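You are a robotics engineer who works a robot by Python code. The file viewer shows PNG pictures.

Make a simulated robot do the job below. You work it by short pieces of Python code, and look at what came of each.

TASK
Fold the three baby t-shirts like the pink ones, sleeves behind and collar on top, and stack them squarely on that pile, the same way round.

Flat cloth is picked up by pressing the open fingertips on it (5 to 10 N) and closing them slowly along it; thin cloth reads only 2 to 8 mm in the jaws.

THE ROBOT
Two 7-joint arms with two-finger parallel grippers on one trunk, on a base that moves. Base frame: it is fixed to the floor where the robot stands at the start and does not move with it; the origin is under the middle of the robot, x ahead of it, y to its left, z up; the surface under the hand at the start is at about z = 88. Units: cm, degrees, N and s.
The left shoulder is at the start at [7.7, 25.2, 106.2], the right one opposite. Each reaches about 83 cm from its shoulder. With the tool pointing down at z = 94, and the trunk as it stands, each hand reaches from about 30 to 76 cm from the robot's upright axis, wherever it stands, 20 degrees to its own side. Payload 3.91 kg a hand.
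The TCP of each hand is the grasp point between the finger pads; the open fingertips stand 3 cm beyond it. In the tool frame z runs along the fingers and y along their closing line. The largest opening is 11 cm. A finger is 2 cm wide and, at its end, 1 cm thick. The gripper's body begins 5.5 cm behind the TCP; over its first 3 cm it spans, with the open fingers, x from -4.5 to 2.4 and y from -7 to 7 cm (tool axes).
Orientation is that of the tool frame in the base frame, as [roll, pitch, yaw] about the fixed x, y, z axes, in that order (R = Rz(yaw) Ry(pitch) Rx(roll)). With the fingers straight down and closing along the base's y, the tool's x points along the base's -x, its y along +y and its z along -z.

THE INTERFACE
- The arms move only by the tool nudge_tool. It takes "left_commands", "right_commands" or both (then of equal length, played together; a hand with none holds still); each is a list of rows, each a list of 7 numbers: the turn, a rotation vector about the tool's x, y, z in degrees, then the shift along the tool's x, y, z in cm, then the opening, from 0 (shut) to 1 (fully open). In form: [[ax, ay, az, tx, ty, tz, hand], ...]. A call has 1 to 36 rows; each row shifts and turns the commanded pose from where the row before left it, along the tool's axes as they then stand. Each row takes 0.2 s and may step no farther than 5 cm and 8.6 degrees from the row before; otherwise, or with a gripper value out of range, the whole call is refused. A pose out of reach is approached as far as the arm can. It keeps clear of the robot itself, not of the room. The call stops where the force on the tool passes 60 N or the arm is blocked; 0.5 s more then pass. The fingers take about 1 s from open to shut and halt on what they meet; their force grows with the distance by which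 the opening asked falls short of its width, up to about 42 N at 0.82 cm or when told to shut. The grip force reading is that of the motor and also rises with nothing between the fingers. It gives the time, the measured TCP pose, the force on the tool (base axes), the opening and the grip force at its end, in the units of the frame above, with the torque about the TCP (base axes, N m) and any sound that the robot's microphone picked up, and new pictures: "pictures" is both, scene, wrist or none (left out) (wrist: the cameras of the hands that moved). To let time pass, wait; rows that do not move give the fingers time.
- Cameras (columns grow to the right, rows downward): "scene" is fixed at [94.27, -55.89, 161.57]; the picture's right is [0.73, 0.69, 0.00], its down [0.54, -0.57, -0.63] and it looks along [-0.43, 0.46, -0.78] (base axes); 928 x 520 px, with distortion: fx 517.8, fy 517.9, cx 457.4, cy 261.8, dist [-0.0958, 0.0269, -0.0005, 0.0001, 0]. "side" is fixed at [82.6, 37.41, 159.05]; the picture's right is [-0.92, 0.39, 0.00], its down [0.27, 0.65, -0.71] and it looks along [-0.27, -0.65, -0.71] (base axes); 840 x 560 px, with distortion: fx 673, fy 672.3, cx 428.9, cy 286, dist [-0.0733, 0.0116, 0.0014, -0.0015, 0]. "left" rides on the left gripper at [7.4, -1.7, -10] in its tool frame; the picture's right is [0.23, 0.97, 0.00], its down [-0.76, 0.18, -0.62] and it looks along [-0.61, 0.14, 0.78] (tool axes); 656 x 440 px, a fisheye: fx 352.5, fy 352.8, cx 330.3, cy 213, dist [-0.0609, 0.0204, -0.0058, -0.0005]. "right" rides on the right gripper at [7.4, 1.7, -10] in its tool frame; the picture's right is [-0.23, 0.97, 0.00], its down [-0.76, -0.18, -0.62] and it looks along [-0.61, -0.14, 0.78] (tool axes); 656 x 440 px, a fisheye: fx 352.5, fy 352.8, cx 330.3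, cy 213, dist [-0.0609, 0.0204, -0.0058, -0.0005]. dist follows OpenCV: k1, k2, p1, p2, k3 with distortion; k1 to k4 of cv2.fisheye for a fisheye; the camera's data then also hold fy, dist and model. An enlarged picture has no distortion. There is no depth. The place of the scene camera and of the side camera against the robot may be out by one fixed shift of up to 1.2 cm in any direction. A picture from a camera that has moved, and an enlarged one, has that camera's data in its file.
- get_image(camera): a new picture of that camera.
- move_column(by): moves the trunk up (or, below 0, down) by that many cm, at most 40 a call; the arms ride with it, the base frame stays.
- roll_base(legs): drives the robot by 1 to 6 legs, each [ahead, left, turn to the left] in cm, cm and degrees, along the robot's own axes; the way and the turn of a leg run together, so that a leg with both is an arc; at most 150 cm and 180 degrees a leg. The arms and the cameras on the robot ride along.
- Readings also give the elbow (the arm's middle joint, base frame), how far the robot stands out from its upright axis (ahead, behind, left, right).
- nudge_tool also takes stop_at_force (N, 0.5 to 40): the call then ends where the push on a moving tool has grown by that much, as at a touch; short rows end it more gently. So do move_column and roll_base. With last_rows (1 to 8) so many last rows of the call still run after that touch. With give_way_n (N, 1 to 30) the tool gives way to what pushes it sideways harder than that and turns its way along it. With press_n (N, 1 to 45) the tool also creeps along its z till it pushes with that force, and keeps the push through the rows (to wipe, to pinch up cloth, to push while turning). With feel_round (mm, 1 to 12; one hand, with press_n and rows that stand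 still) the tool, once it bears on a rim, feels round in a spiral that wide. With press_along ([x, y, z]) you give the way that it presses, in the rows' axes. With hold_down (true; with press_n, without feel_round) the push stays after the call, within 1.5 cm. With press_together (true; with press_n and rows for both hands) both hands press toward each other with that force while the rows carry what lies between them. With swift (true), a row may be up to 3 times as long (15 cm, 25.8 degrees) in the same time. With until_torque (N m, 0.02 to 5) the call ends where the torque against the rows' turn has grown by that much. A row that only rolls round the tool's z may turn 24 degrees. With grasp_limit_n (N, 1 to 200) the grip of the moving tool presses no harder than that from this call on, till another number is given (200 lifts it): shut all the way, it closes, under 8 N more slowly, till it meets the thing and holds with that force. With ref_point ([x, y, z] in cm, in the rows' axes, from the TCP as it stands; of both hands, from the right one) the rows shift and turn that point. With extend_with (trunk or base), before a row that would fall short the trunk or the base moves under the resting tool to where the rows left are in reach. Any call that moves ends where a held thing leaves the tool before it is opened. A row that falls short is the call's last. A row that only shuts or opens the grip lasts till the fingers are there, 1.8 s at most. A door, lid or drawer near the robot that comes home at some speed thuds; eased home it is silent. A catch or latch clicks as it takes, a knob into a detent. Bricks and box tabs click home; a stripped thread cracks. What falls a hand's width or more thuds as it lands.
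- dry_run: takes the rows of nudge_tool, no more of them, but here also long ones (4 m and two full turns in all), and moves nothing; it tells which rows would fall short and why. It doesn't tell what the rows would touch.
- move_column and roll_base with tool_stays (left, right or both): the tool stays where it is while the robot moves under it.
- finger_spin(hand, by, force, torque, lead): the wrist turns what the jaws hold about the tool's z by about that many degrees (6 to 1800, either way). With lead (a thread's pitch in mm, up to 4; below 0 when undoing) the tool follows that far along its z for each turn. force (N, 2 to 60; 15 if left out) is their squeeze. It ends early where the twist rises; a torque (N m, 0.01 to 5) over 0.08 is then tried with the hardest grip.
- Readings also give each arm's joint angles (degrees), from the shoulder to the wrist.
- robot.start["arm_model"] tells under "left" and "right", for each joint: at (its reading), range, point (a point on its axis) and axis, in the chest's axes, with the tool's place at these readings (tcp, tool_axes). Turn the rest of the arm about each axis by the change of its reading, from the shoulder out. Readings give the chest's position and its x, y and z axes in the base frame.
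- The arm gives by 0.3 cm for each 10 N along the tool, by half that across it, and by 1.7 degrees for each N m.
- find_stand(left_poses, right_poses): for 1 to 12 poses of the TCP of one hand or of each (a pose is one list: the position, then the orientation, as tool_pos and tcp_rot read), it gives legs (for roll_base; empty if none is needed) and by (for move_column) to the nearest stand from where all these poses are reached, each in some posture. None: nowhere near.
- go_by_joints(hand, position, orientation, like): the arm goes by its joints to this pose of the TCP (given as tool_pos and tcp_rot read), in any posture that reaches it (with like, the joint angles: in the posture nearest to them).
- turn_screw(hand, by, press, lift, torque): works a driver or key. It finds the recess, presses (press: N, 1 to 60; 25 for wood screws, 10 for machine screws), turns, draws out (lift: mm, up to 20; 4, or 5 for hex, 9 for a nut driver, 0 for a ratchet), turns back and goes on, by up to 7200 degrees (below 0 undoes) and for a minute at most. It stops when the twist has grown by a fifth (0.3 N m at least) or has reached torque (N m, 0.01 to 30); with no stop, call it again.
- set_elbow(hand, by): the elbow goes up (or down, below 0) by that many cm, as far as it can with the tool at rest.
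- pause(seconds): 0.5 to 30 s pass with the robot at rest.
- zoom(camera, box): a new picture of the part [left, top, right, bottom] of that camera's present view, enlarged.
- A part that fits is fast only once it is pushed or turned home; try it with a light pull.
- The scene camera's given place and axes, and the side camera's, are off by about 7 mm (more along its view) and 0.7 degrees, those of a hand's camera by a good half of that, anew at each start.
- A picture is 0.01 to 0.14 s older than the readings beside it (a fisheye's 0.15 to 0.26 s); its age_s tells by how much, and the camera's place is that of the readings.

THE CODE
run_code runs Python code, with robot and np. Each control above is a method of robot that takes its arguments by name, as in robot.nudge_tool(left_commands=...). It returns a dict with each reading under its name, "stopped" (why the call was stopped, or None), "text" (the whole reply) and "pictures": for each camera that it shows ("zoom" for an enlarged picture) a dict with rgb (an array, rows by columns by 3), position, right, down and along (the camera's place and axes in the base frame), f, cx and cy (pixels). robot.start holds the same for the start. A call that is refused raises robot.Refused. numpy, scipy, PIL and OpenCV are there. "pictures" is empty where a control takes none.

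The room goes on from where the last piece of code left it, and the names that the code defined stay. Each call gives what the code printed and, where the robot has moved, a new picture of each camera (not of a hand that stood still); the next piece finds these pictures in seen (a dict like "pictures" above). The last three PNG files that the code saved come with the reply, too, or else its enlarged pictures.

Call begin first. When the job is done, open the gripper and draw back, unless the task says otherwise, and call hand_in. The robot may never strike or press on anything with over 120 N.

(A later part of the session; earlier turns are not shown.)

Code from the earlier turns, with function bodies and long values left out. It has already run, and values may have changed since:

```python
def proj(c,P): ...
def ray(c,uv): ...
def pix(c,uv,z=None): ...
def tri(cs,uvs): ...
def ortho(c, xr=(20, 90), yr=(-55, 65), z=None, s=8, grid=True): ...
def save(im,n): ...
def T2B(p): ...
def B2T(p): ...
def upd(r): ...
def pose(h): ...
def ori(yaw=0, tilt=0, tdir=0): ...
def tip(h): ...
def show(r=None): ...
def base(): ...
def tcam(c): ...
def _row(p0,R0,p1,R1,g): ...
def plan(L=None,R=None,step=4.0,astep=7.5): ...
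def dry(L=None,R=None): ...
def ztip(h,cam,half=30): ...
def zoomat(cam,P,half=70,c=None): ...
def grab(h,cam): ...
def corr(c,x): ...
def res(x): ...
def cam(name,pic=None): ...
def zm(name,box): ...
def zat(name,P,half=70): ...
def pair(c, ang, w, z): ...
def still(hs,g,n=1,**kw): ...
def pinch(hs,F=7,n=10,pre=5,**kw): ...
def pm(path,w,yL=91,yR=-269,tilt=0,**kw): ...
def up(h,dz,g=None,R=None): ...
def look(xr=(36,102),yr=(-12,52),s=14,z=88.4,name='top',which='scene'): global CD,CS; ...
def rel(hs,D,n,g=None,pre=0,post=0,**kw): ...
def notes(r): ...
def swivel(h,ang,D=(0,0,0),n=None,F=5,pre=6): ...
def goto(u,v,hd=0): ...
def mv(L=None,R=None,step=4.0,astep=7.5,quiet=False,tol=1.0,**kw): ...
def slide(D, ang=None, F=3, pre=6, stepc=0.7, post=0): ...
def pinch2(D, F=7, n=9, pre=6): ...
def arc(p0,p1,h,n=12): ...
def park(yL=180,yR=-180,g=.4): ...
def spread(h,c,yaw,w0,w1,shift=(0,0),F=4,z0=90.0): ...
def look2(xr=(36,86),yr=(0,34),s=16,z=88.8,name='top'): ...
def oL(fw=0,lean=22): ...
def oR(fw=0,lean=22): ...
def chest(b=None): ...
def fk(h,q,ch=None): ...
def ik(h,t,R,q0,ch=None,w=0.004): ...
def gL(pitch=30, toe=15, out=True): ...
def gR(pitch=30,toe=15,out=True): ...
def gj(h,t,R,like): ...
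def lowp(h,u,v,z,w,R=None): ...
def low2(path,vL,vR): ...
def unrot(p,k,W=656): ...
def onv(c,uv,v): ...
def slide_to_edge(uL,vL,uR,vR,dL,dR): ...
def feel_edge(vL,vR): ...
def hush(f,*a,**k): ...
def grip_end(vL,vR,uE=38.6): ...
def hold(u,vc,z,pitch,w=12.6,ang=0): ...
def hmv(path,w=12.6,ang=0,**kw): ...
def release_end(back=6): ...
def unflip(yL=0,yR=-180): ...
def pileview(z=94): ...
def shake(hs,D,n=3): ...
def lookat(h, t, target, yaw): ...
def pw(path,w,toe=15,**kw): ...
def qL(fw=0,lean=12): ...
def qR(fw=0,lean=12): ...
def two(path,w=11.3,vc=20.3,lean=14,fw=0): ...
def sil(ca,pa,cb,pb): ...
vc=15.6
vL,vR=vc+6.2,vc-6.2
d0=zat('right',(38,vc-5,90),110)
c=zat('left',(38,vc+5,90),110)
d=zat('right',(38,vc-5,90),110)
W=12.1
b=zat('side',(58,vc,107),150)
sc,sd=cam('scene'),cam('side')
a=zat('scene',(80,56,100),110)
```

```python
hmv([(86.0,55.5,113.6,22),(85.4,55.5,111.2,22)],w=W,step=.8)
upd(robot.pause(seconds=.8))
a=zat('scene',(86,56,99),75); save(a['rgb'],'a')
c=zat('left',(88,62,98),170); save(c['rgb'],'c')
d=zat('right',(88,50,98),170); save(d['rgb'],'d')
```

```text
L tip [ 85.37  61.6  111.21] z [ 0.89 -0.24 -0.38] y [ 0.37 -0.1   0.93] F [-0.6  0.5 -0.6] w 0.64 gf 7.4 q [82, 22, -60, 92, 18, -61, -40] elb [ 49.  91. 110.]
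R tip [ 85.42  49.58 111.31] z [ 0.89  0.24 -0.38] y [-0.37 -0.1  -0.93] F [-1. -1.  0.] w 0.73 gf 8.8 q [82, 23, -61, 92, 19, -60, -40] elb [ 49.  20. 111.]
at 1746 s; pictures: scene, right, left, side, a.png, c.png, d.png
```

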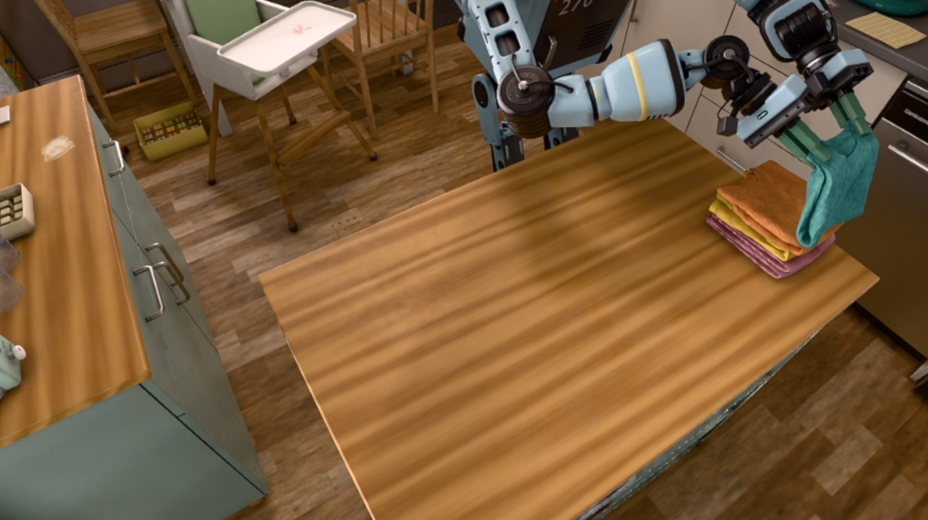

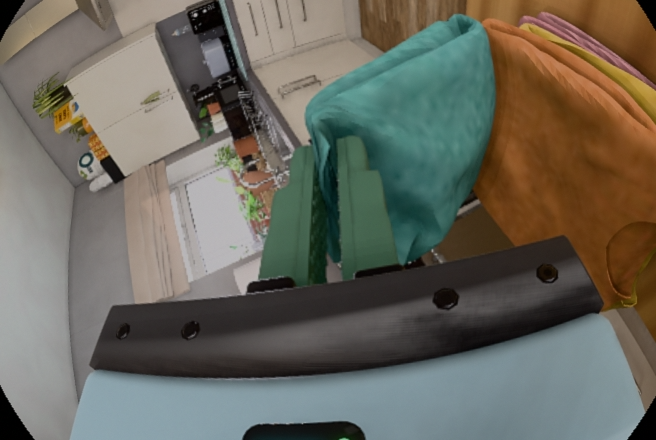

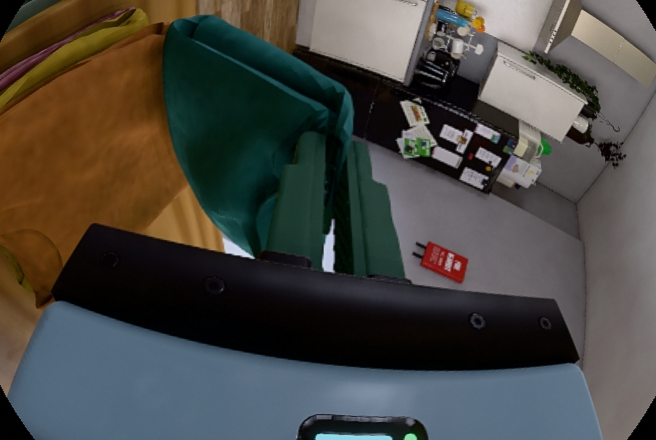

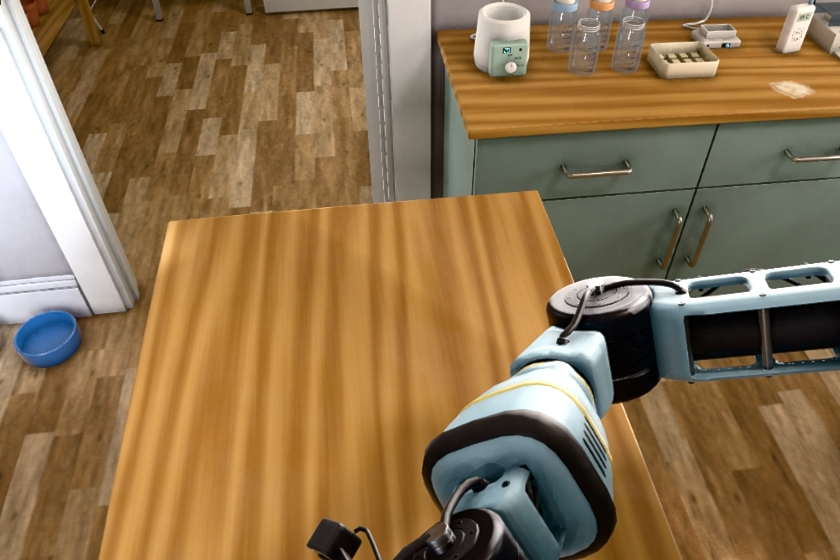

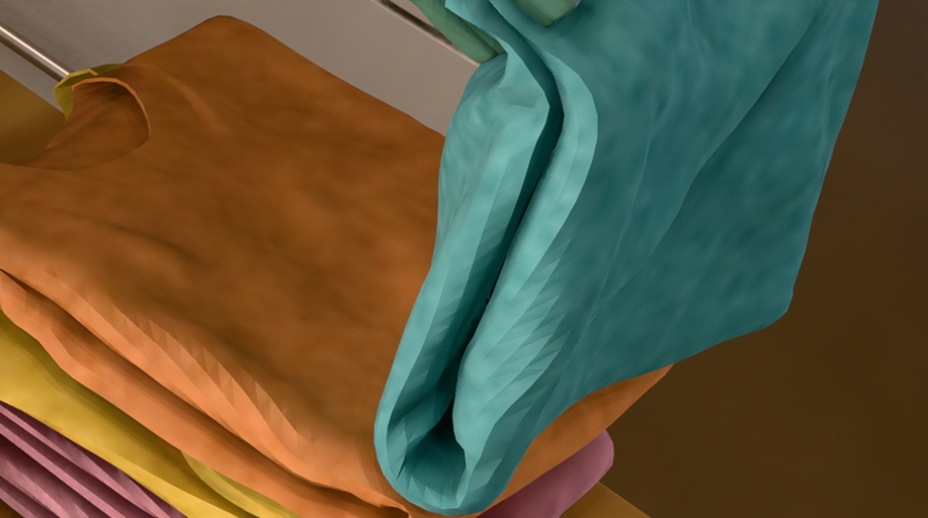

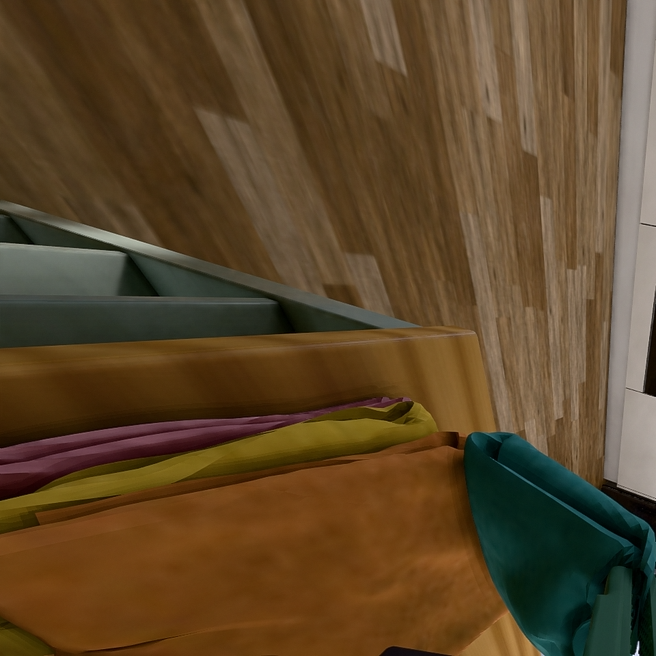

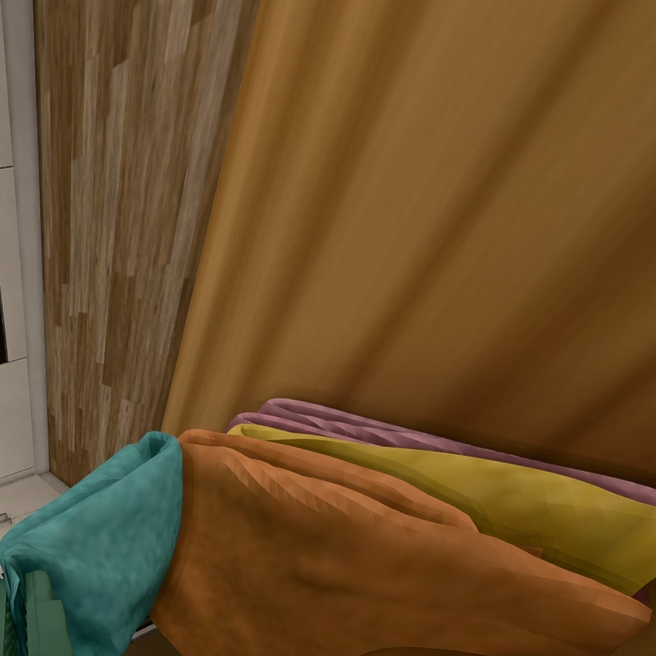

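```python
hmv([(84.9,55.6,110.0,22),(83.8,55.6,108.3,22),(82,55.7,106.3,22),(79.9,55.7,104,22),(78.2,55.8,101.7,22),(77.0,55.8,99.9,23),(76.3,55.8,98.6,25)],w=W,step=.6)
upd(robot.pause(seconds=.8))
a=zat('scene',(82,56,97),85); save(a['rgb'],'a')
c=zat('left',(78,62,97),200); save(c['rgb'],'c')
d=zat('right',(78,50,97),200); save(d['rgb'],'d')
```

```text
L tip [76.31 61.81 98.78] z [ 0.88 -0.24 -0.42] y [ 0.4  -0.11  0.91] F [ 0.  -0.5 -0.1] w 0.64 gf 7.1 q [65, 28, -65, 108, 2, -64, -29] elb [ 43.  94. 103.]
R tip [76.28 49.58 98.55] z [ 0.88  0.24 -0.42] y [-0.41 -0.11 -0.91] F [ 0.   0.2 -0.2] w 0.73 gf 9.5 q [66, 28, -65, 107, 3, -62, -30] elb [ 43.  17. 103.]
at 1754 s; pictures: scene, right, left, side, a.png, c.png, d.png
```

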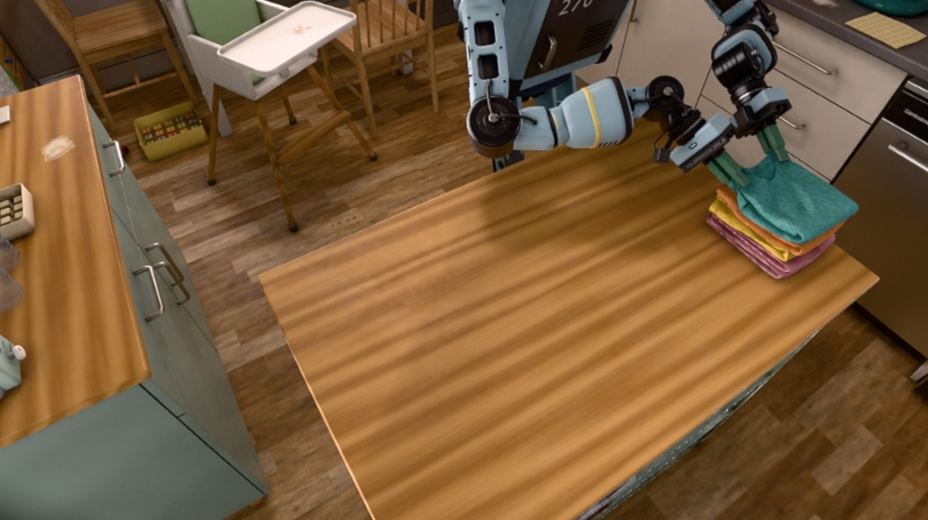

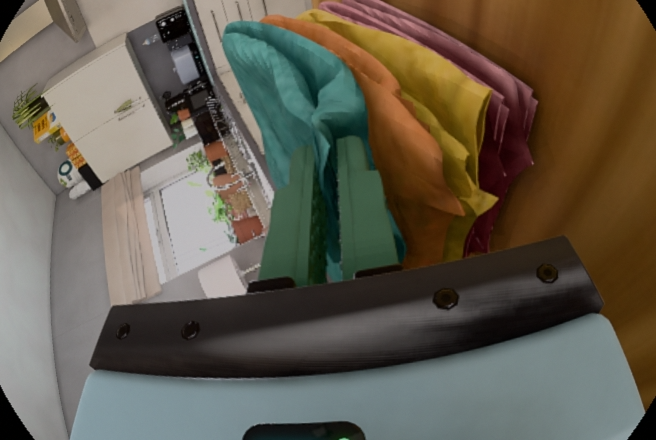

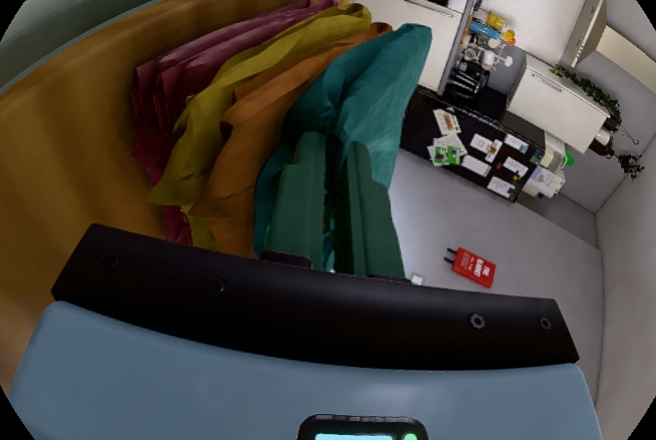

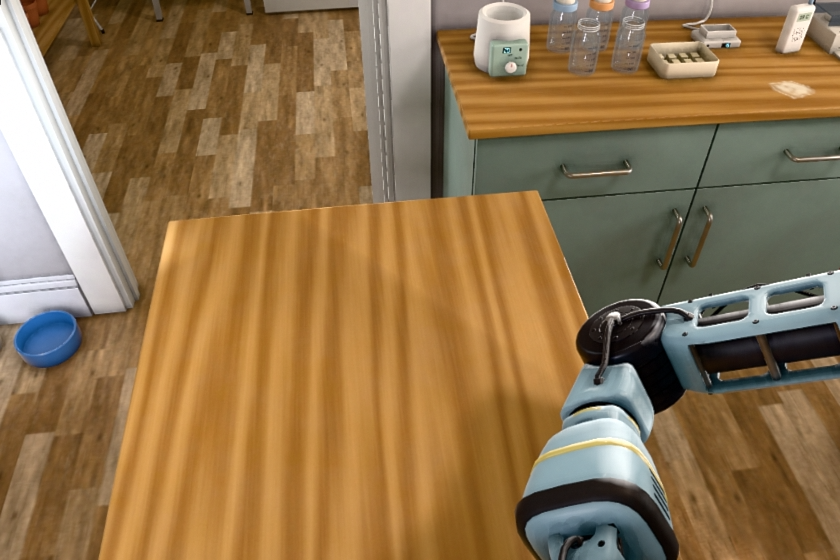

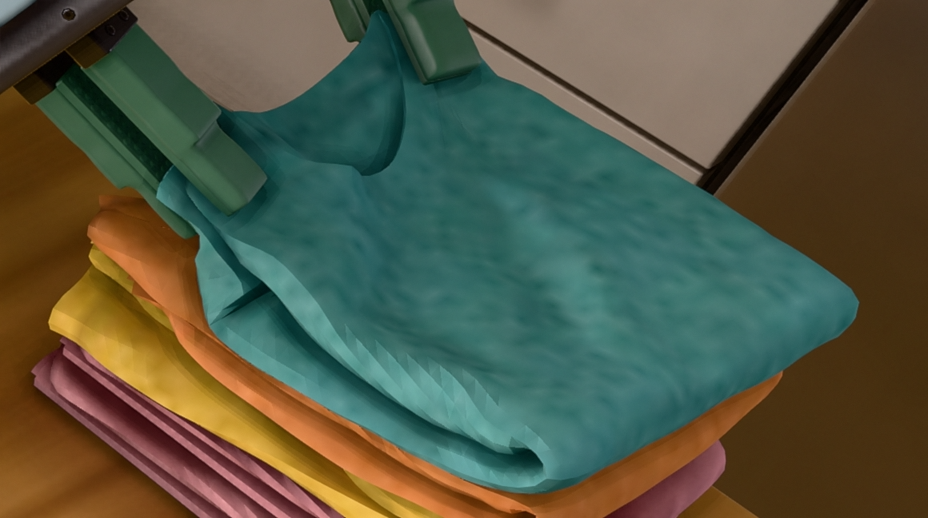

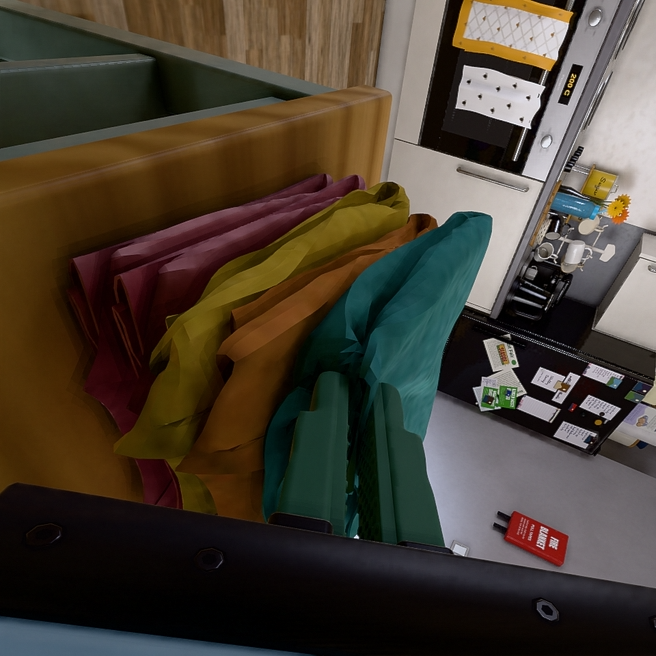

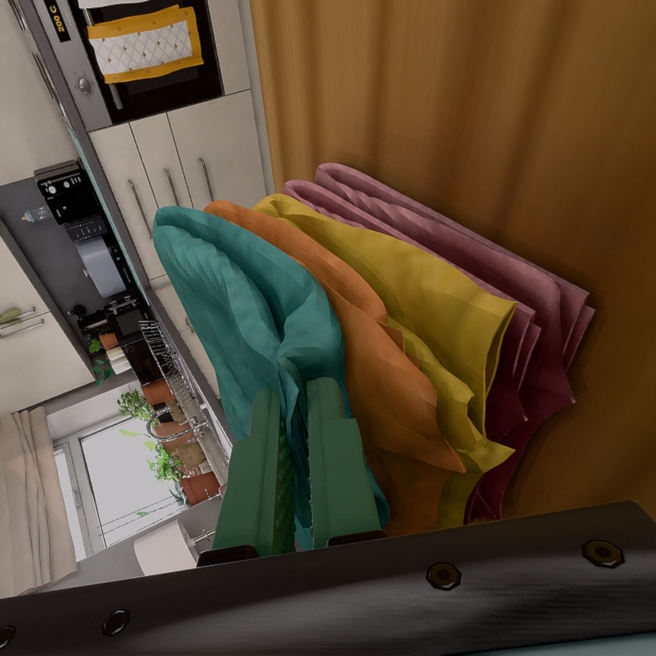

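```python
hmv([(75.8,55.8,97.7,25)],w=W,step=.4)
release_end()
mv(L=((64,68,106),),R=((64,43,106),),step=2,quiet=True)
a=zat('scene',(82,56,96),75); save(a['rgb'],'a')
c=zat('left',(80,56,96),150); save(c['rgb'],'c')
d=zat('right',(80,56,96),150); save(d['rgb'],'d')
```

```text
L tip [75.85 61.78 97.66] z [ 0.87 -0.23 -0.43] y [ 0.41 -0.11  0.9 ] F [ 0.1  0.  -0.8] w 0.64 gf 6.9 q [64, 28, -65, 108, 1, -64, -29] elb [ 43.  95. 102.]
R tip [75.95 49.78 97.64] z [ 0.88  0.24 -0.42] y [-0.41 -0.11 -0.91] F [-0.3 -1.2  0.5] w 0.73 gf 9.4 q [64, 28, -66, 107, 1, -62, -29] elb [ 43.  18. 102.]
at 1760 s; pictures: scene, right, left, side, a.png, c.png, d.png
```

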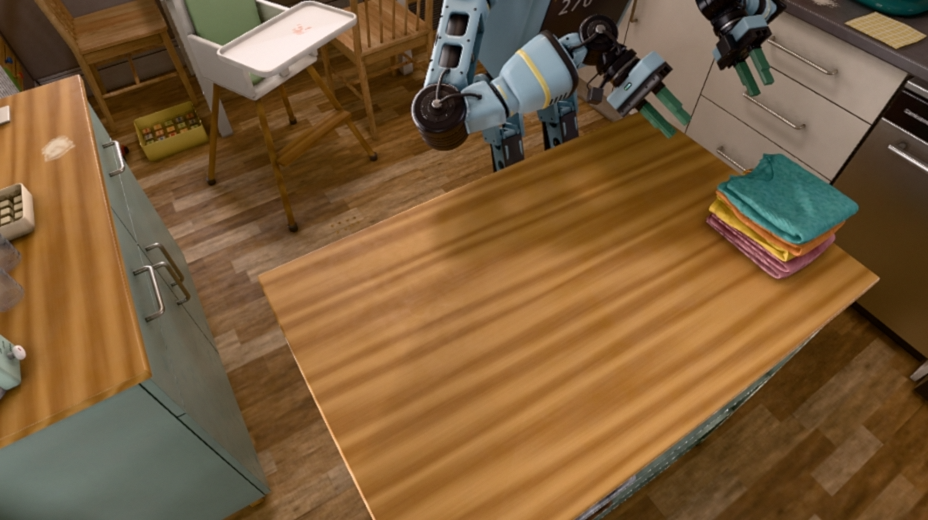

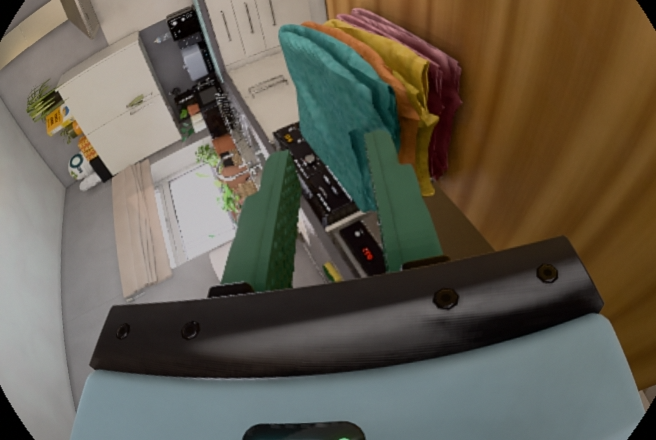

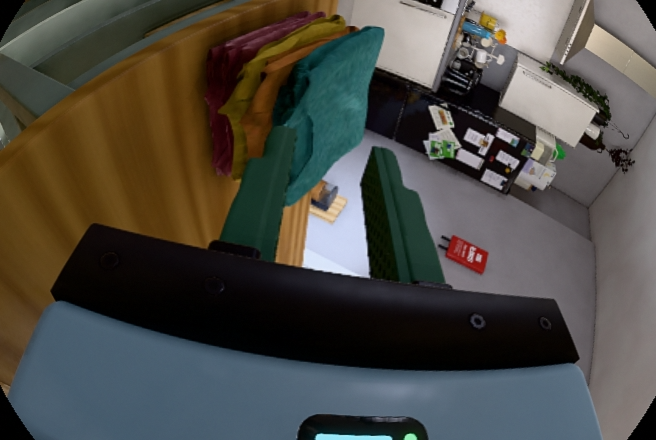

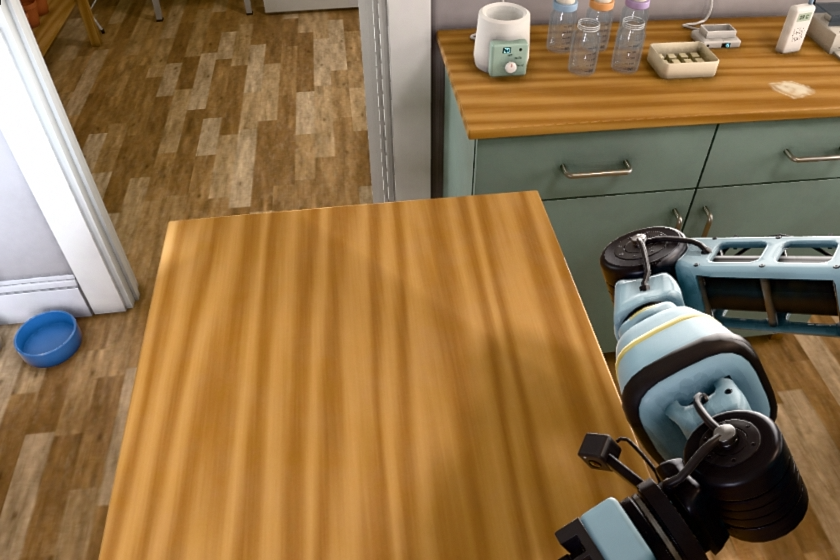

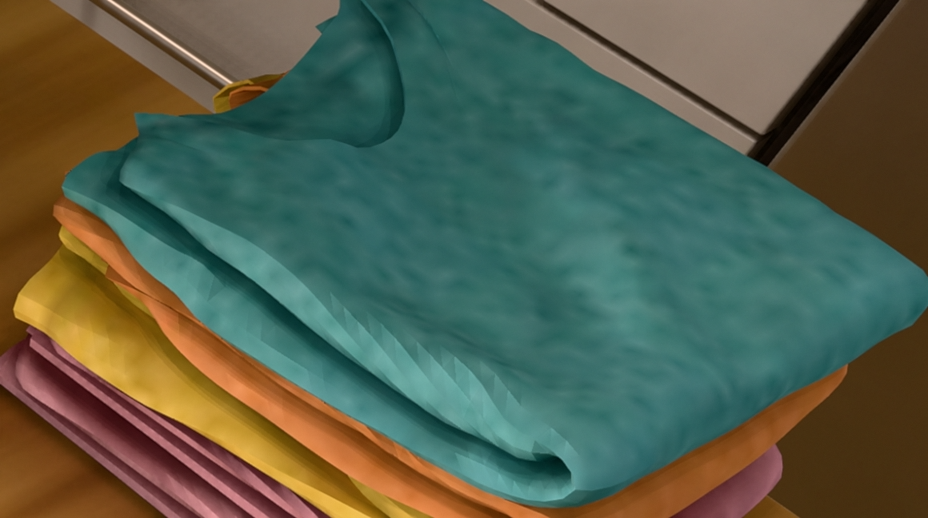

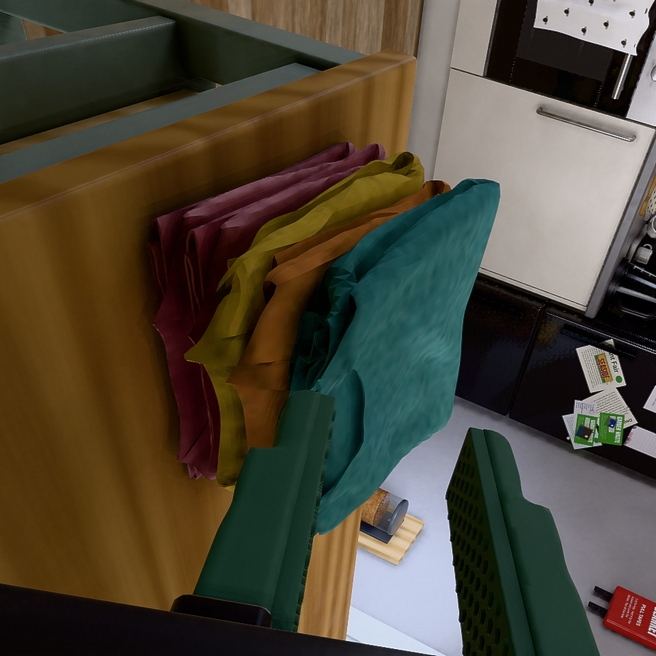

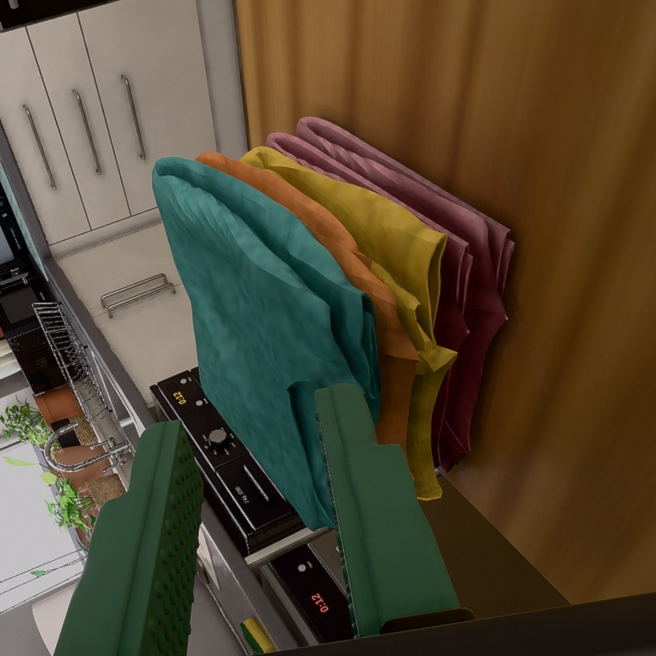

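```python
goto(13,56)
unflip()
goto(18,56)
mv(L=[((66,62,116),ori(0),1),((76,56,115),ori(0),1)],quiet=True,tol=2)
c=zat('left',(82,56,99),170); save(c['rgb'],'c')
save(ortho(c,(66,98),(41,71),99,24),'b')
a=zat('scene',(82,56,95),85); save(a['rgb'],'a')
```

```text
base(T) [12.9 55.9] head -0.3 chest [ 14.4  55.9 122.7] [0.9276, -0.2489, -0.2787] trunk [-47.5, 3.9] out [49.7, 28.0, 53.3, 54.3]
base(T) [12.9 55.9] head -0.3 chest [ 14.4  55.9 122.7] [0.9276, -0.2489, -0.2787] trunk [-47.5, 3.9] out [49.7, 28.0, 53.3, 54.3]
ik [ 124.   48.  -92.  104.  -76.   98. -123.] 0.0
ik [124.  49. -92. 108. -75.  97.  59.] 0.0
L tip [ 58.87  79.91 111.97] z [-0.  0. -1.] y [-0.  1.  0.] F [0.2 0.6 0.6] w 5.54 gf 0.1 q [121, 48, -89, 104, -78, 99, -123] elb [ 40. 104. 128.]
R tip [ 56.91  31.94 112.02] z [-0.  0. -1.] y [ 0. -1. -0.] F [ 0.1 -0.4 -0.2] w 5.53 gf 0.0 q [123, 49, -91, 108, -76, 98, 59] elb [ 39.   7. 129.]
base(T) [17.8 56. ] head -0.5 chest [ 19.1  56.  122.8] [0.9291, -0.2493, -0.2732] trunk [-47.7, 3.8] out [54.3, 28.0, 54.8, 54.9]
at 1776 s; pictures: scene, right, left, side, c.png, b.png, a.png
```

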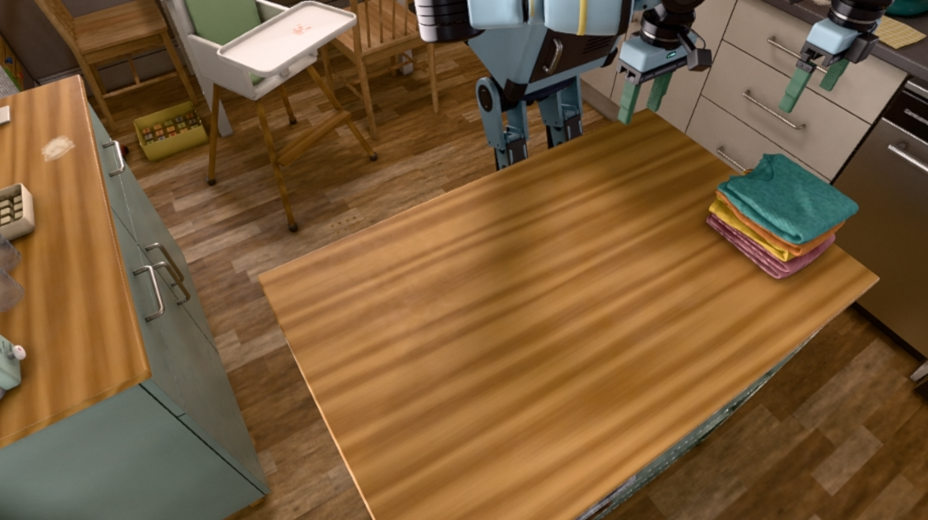

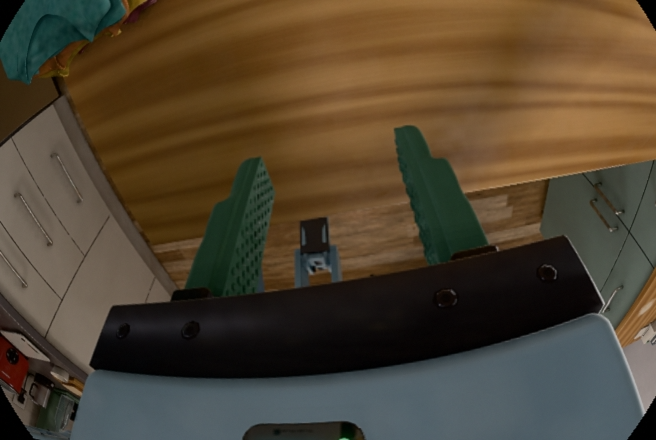

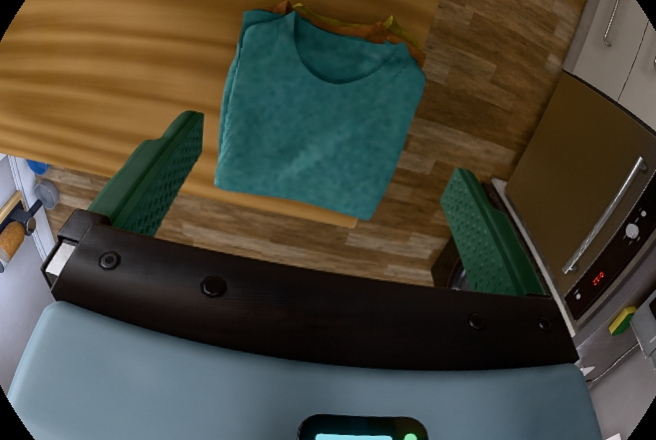

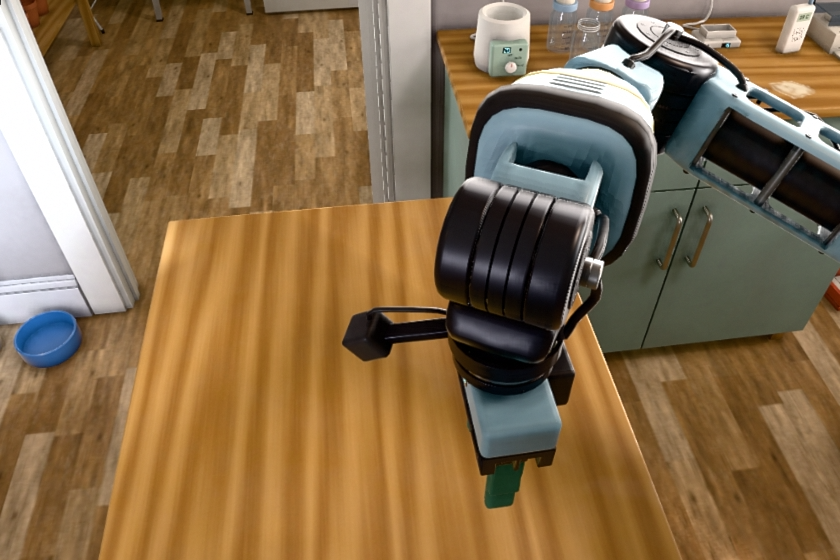

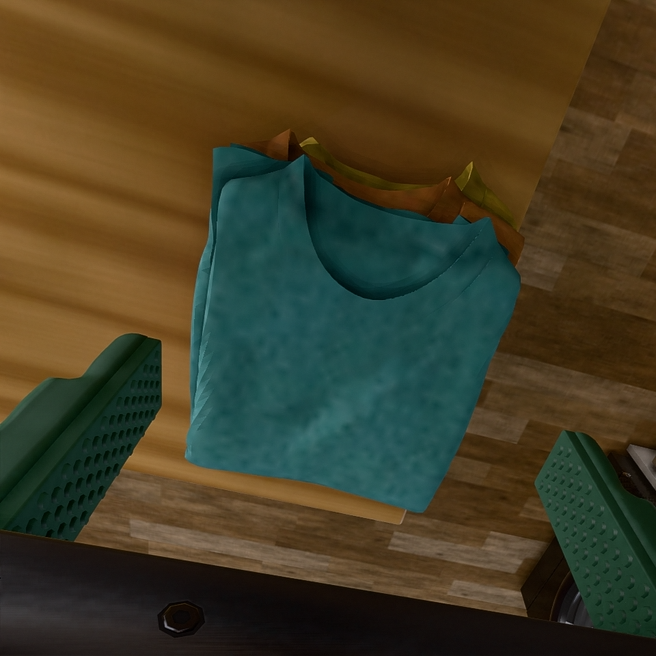

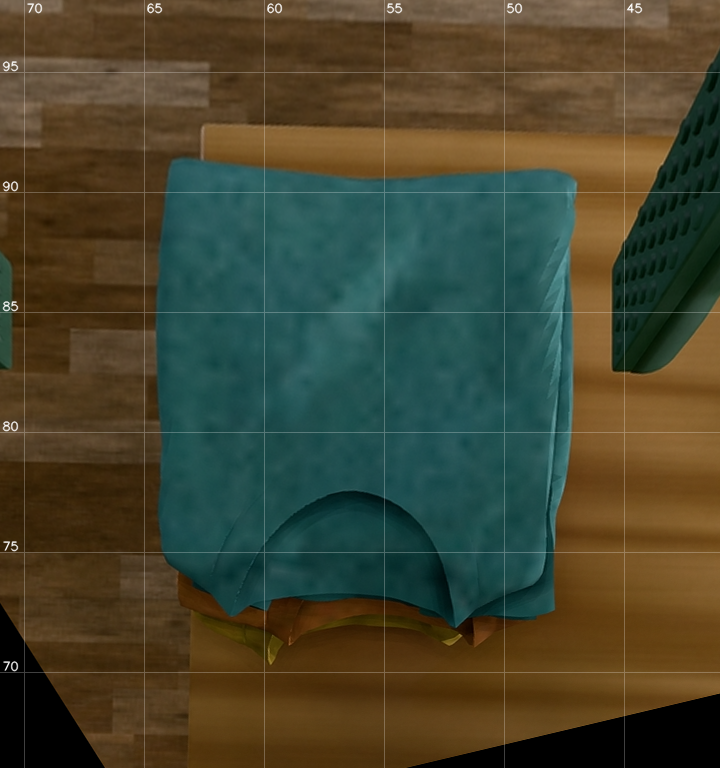

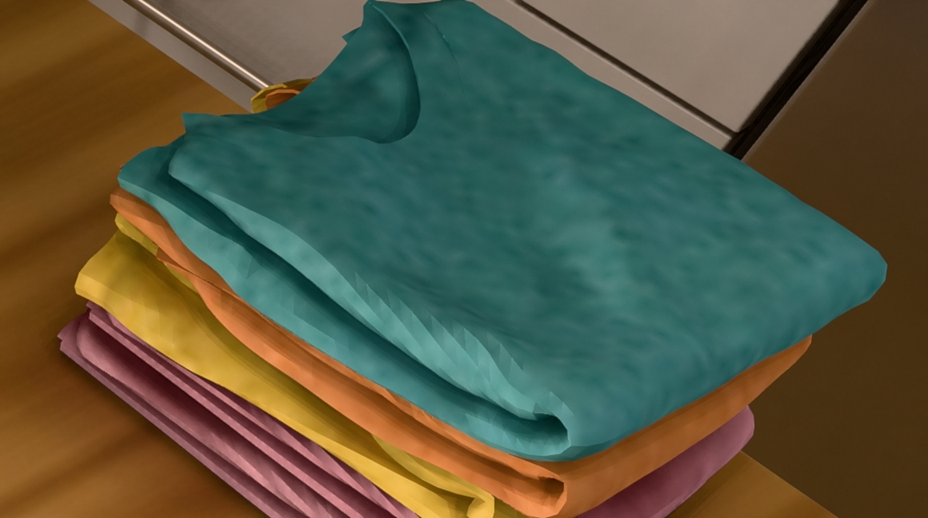

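```python
mv(L=[((58,74,116),ori(0),1)],R=[((56,34,114),None,1)],quiet=True,tol=2)
goto(-4,40)
upd(robot.pause(seconds=8)); show()
s0=robot.start['pictures']['scene']['rgb']; s1=cam('scene')['rgb']
save(np.vstack([s0,s1]),'a')
d0=robot.start['pictures']['side']['rgb']; d1=cam('side')['rgb']
save(np.vstack([d0,d1]),'b')
a=zat('scene',(82,56,94),100); save(a['rgb'],'c')
```

```text
base(T) [-3.9 40. ] head -0.6 chest [ -2.7  40.1 123. ] [0.9291, -0.2509, -0.2716] trunk [-47.7, 3.7] out [48.3, 28.0, 52.4, 55.6]
L tip [ 36.14  57.94 115.91] z [-0.  0. -1.] y [0.01 1.   0.  ] F [ 0.   0.  -0.1] w 11.0 gf 0.0 q [125, 43, -85, 113, -70, 101, -108] elb [ 24.  86. 131.]
R tip [ 34.19  17.91 113.99] z [-0. -0. -1.] y [-0. -1.  0.] F [-0.1 -0.  -0.4] w 11.02 gf 0.0 q [126, 51, -88, 119, -71, 99, 69] elb [ 21.  -9. 130.]
at 1789 s; pictures: scene, right, left, side, a.png, b.png, c.png
```

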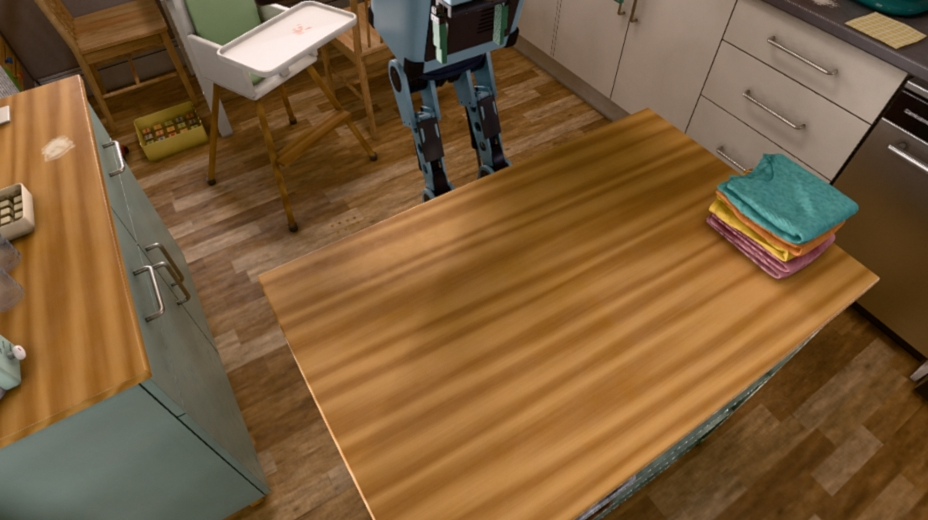

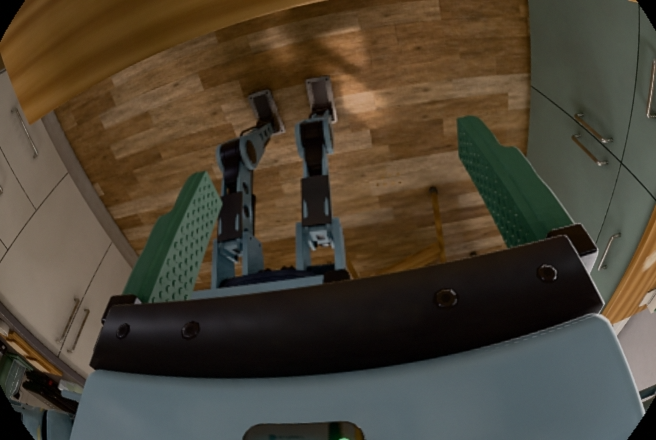

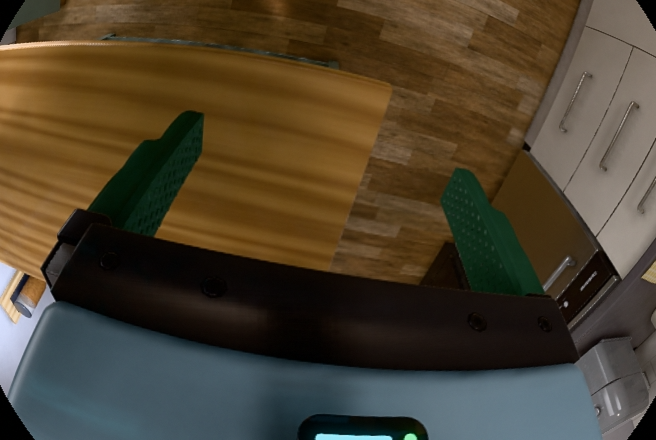

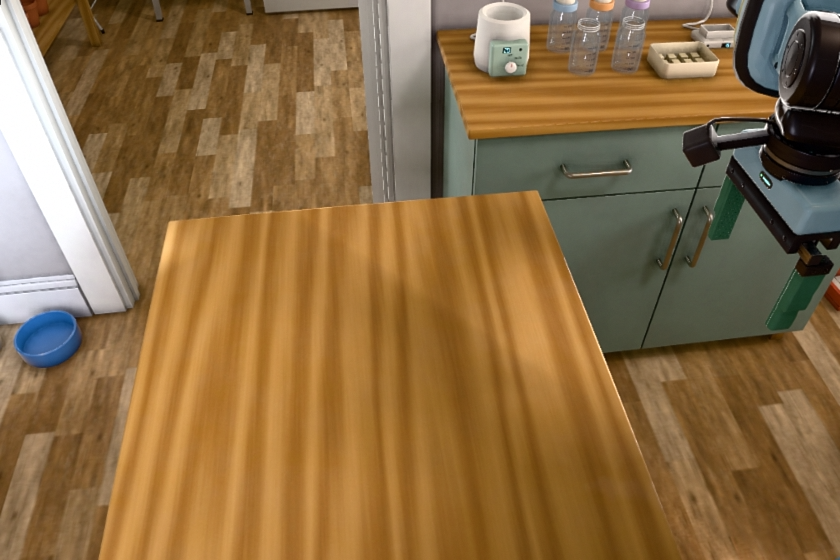

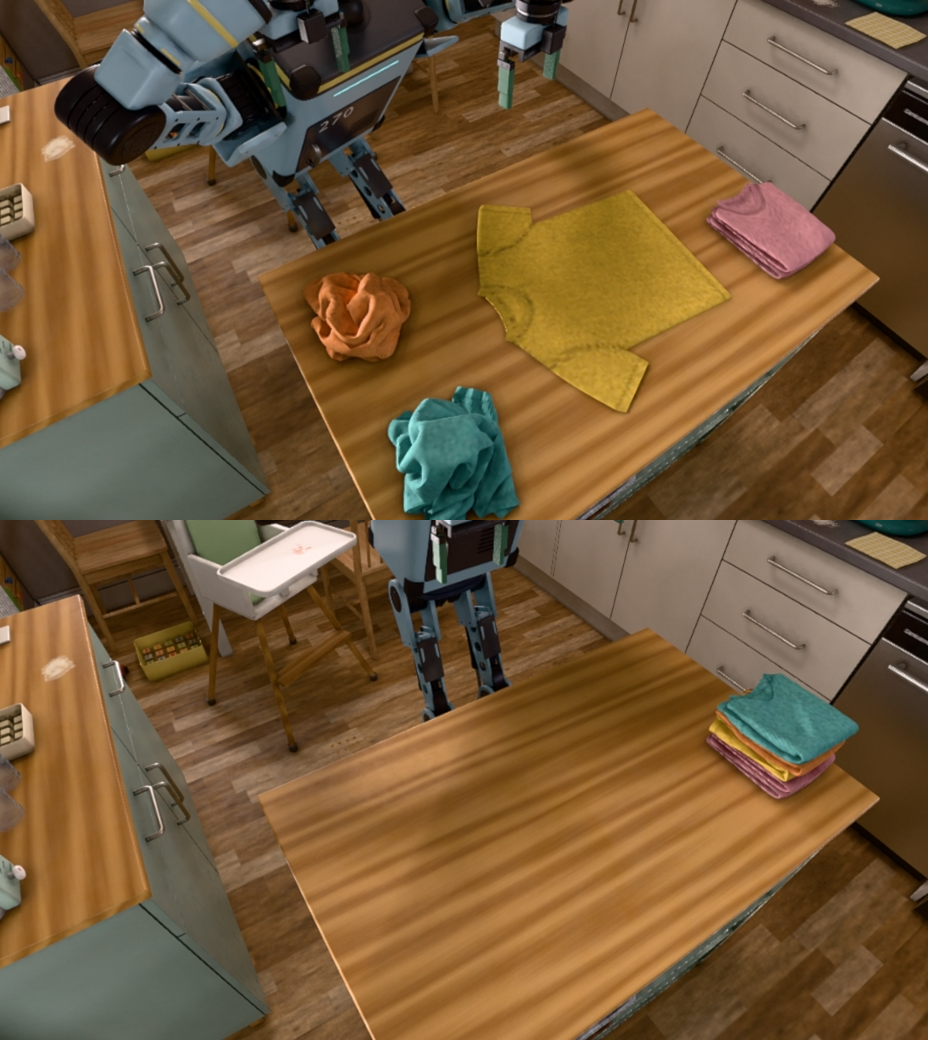

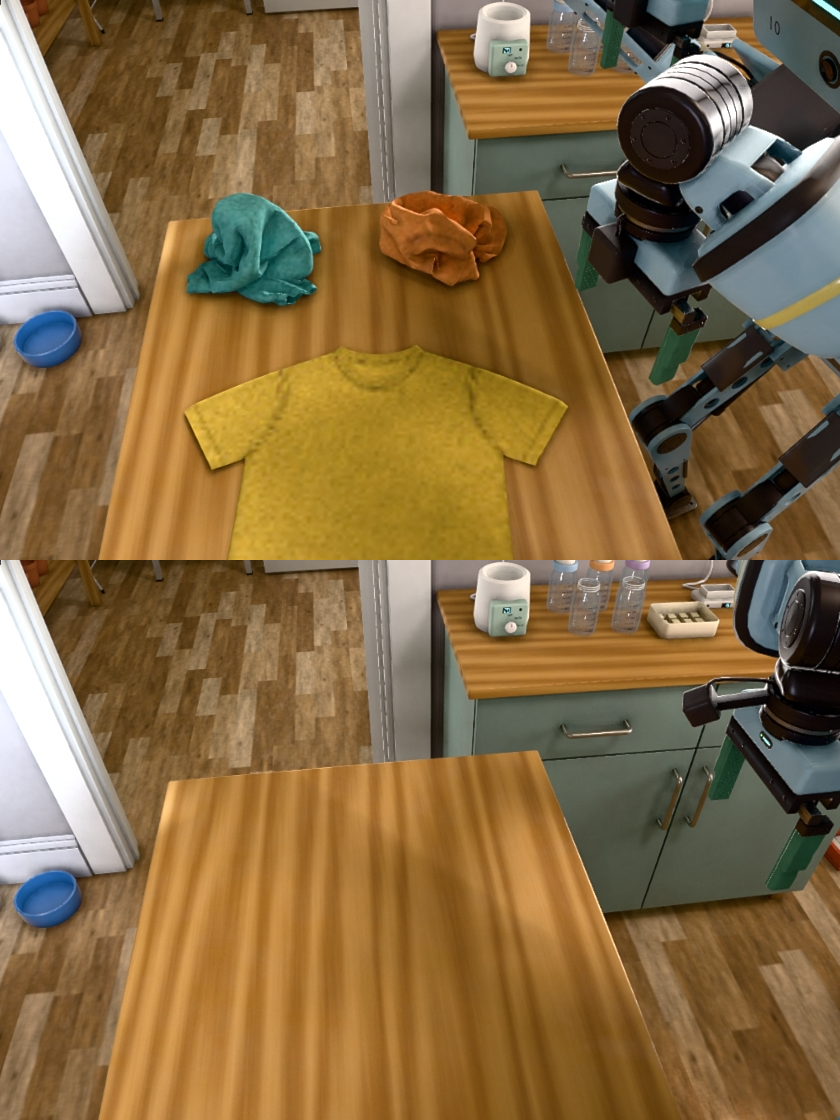

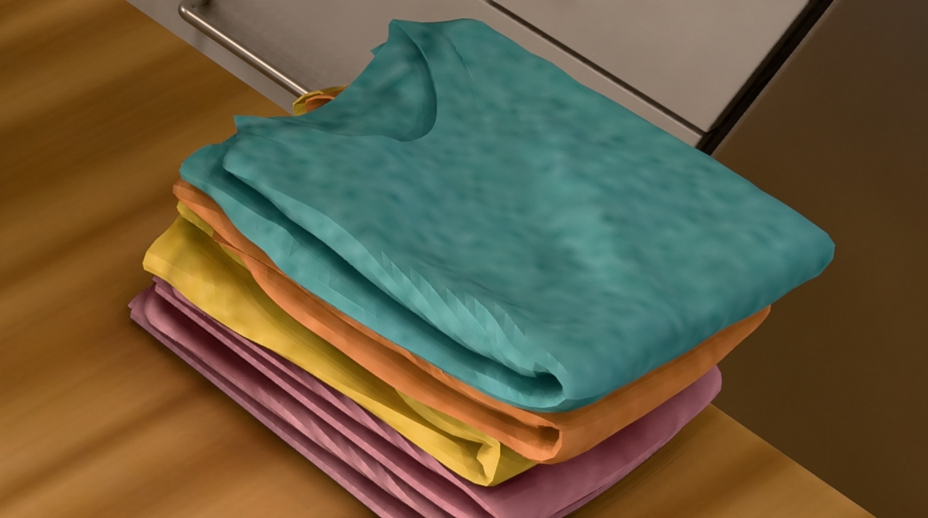

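Request:
hand_in()

```text
Handed in.
```

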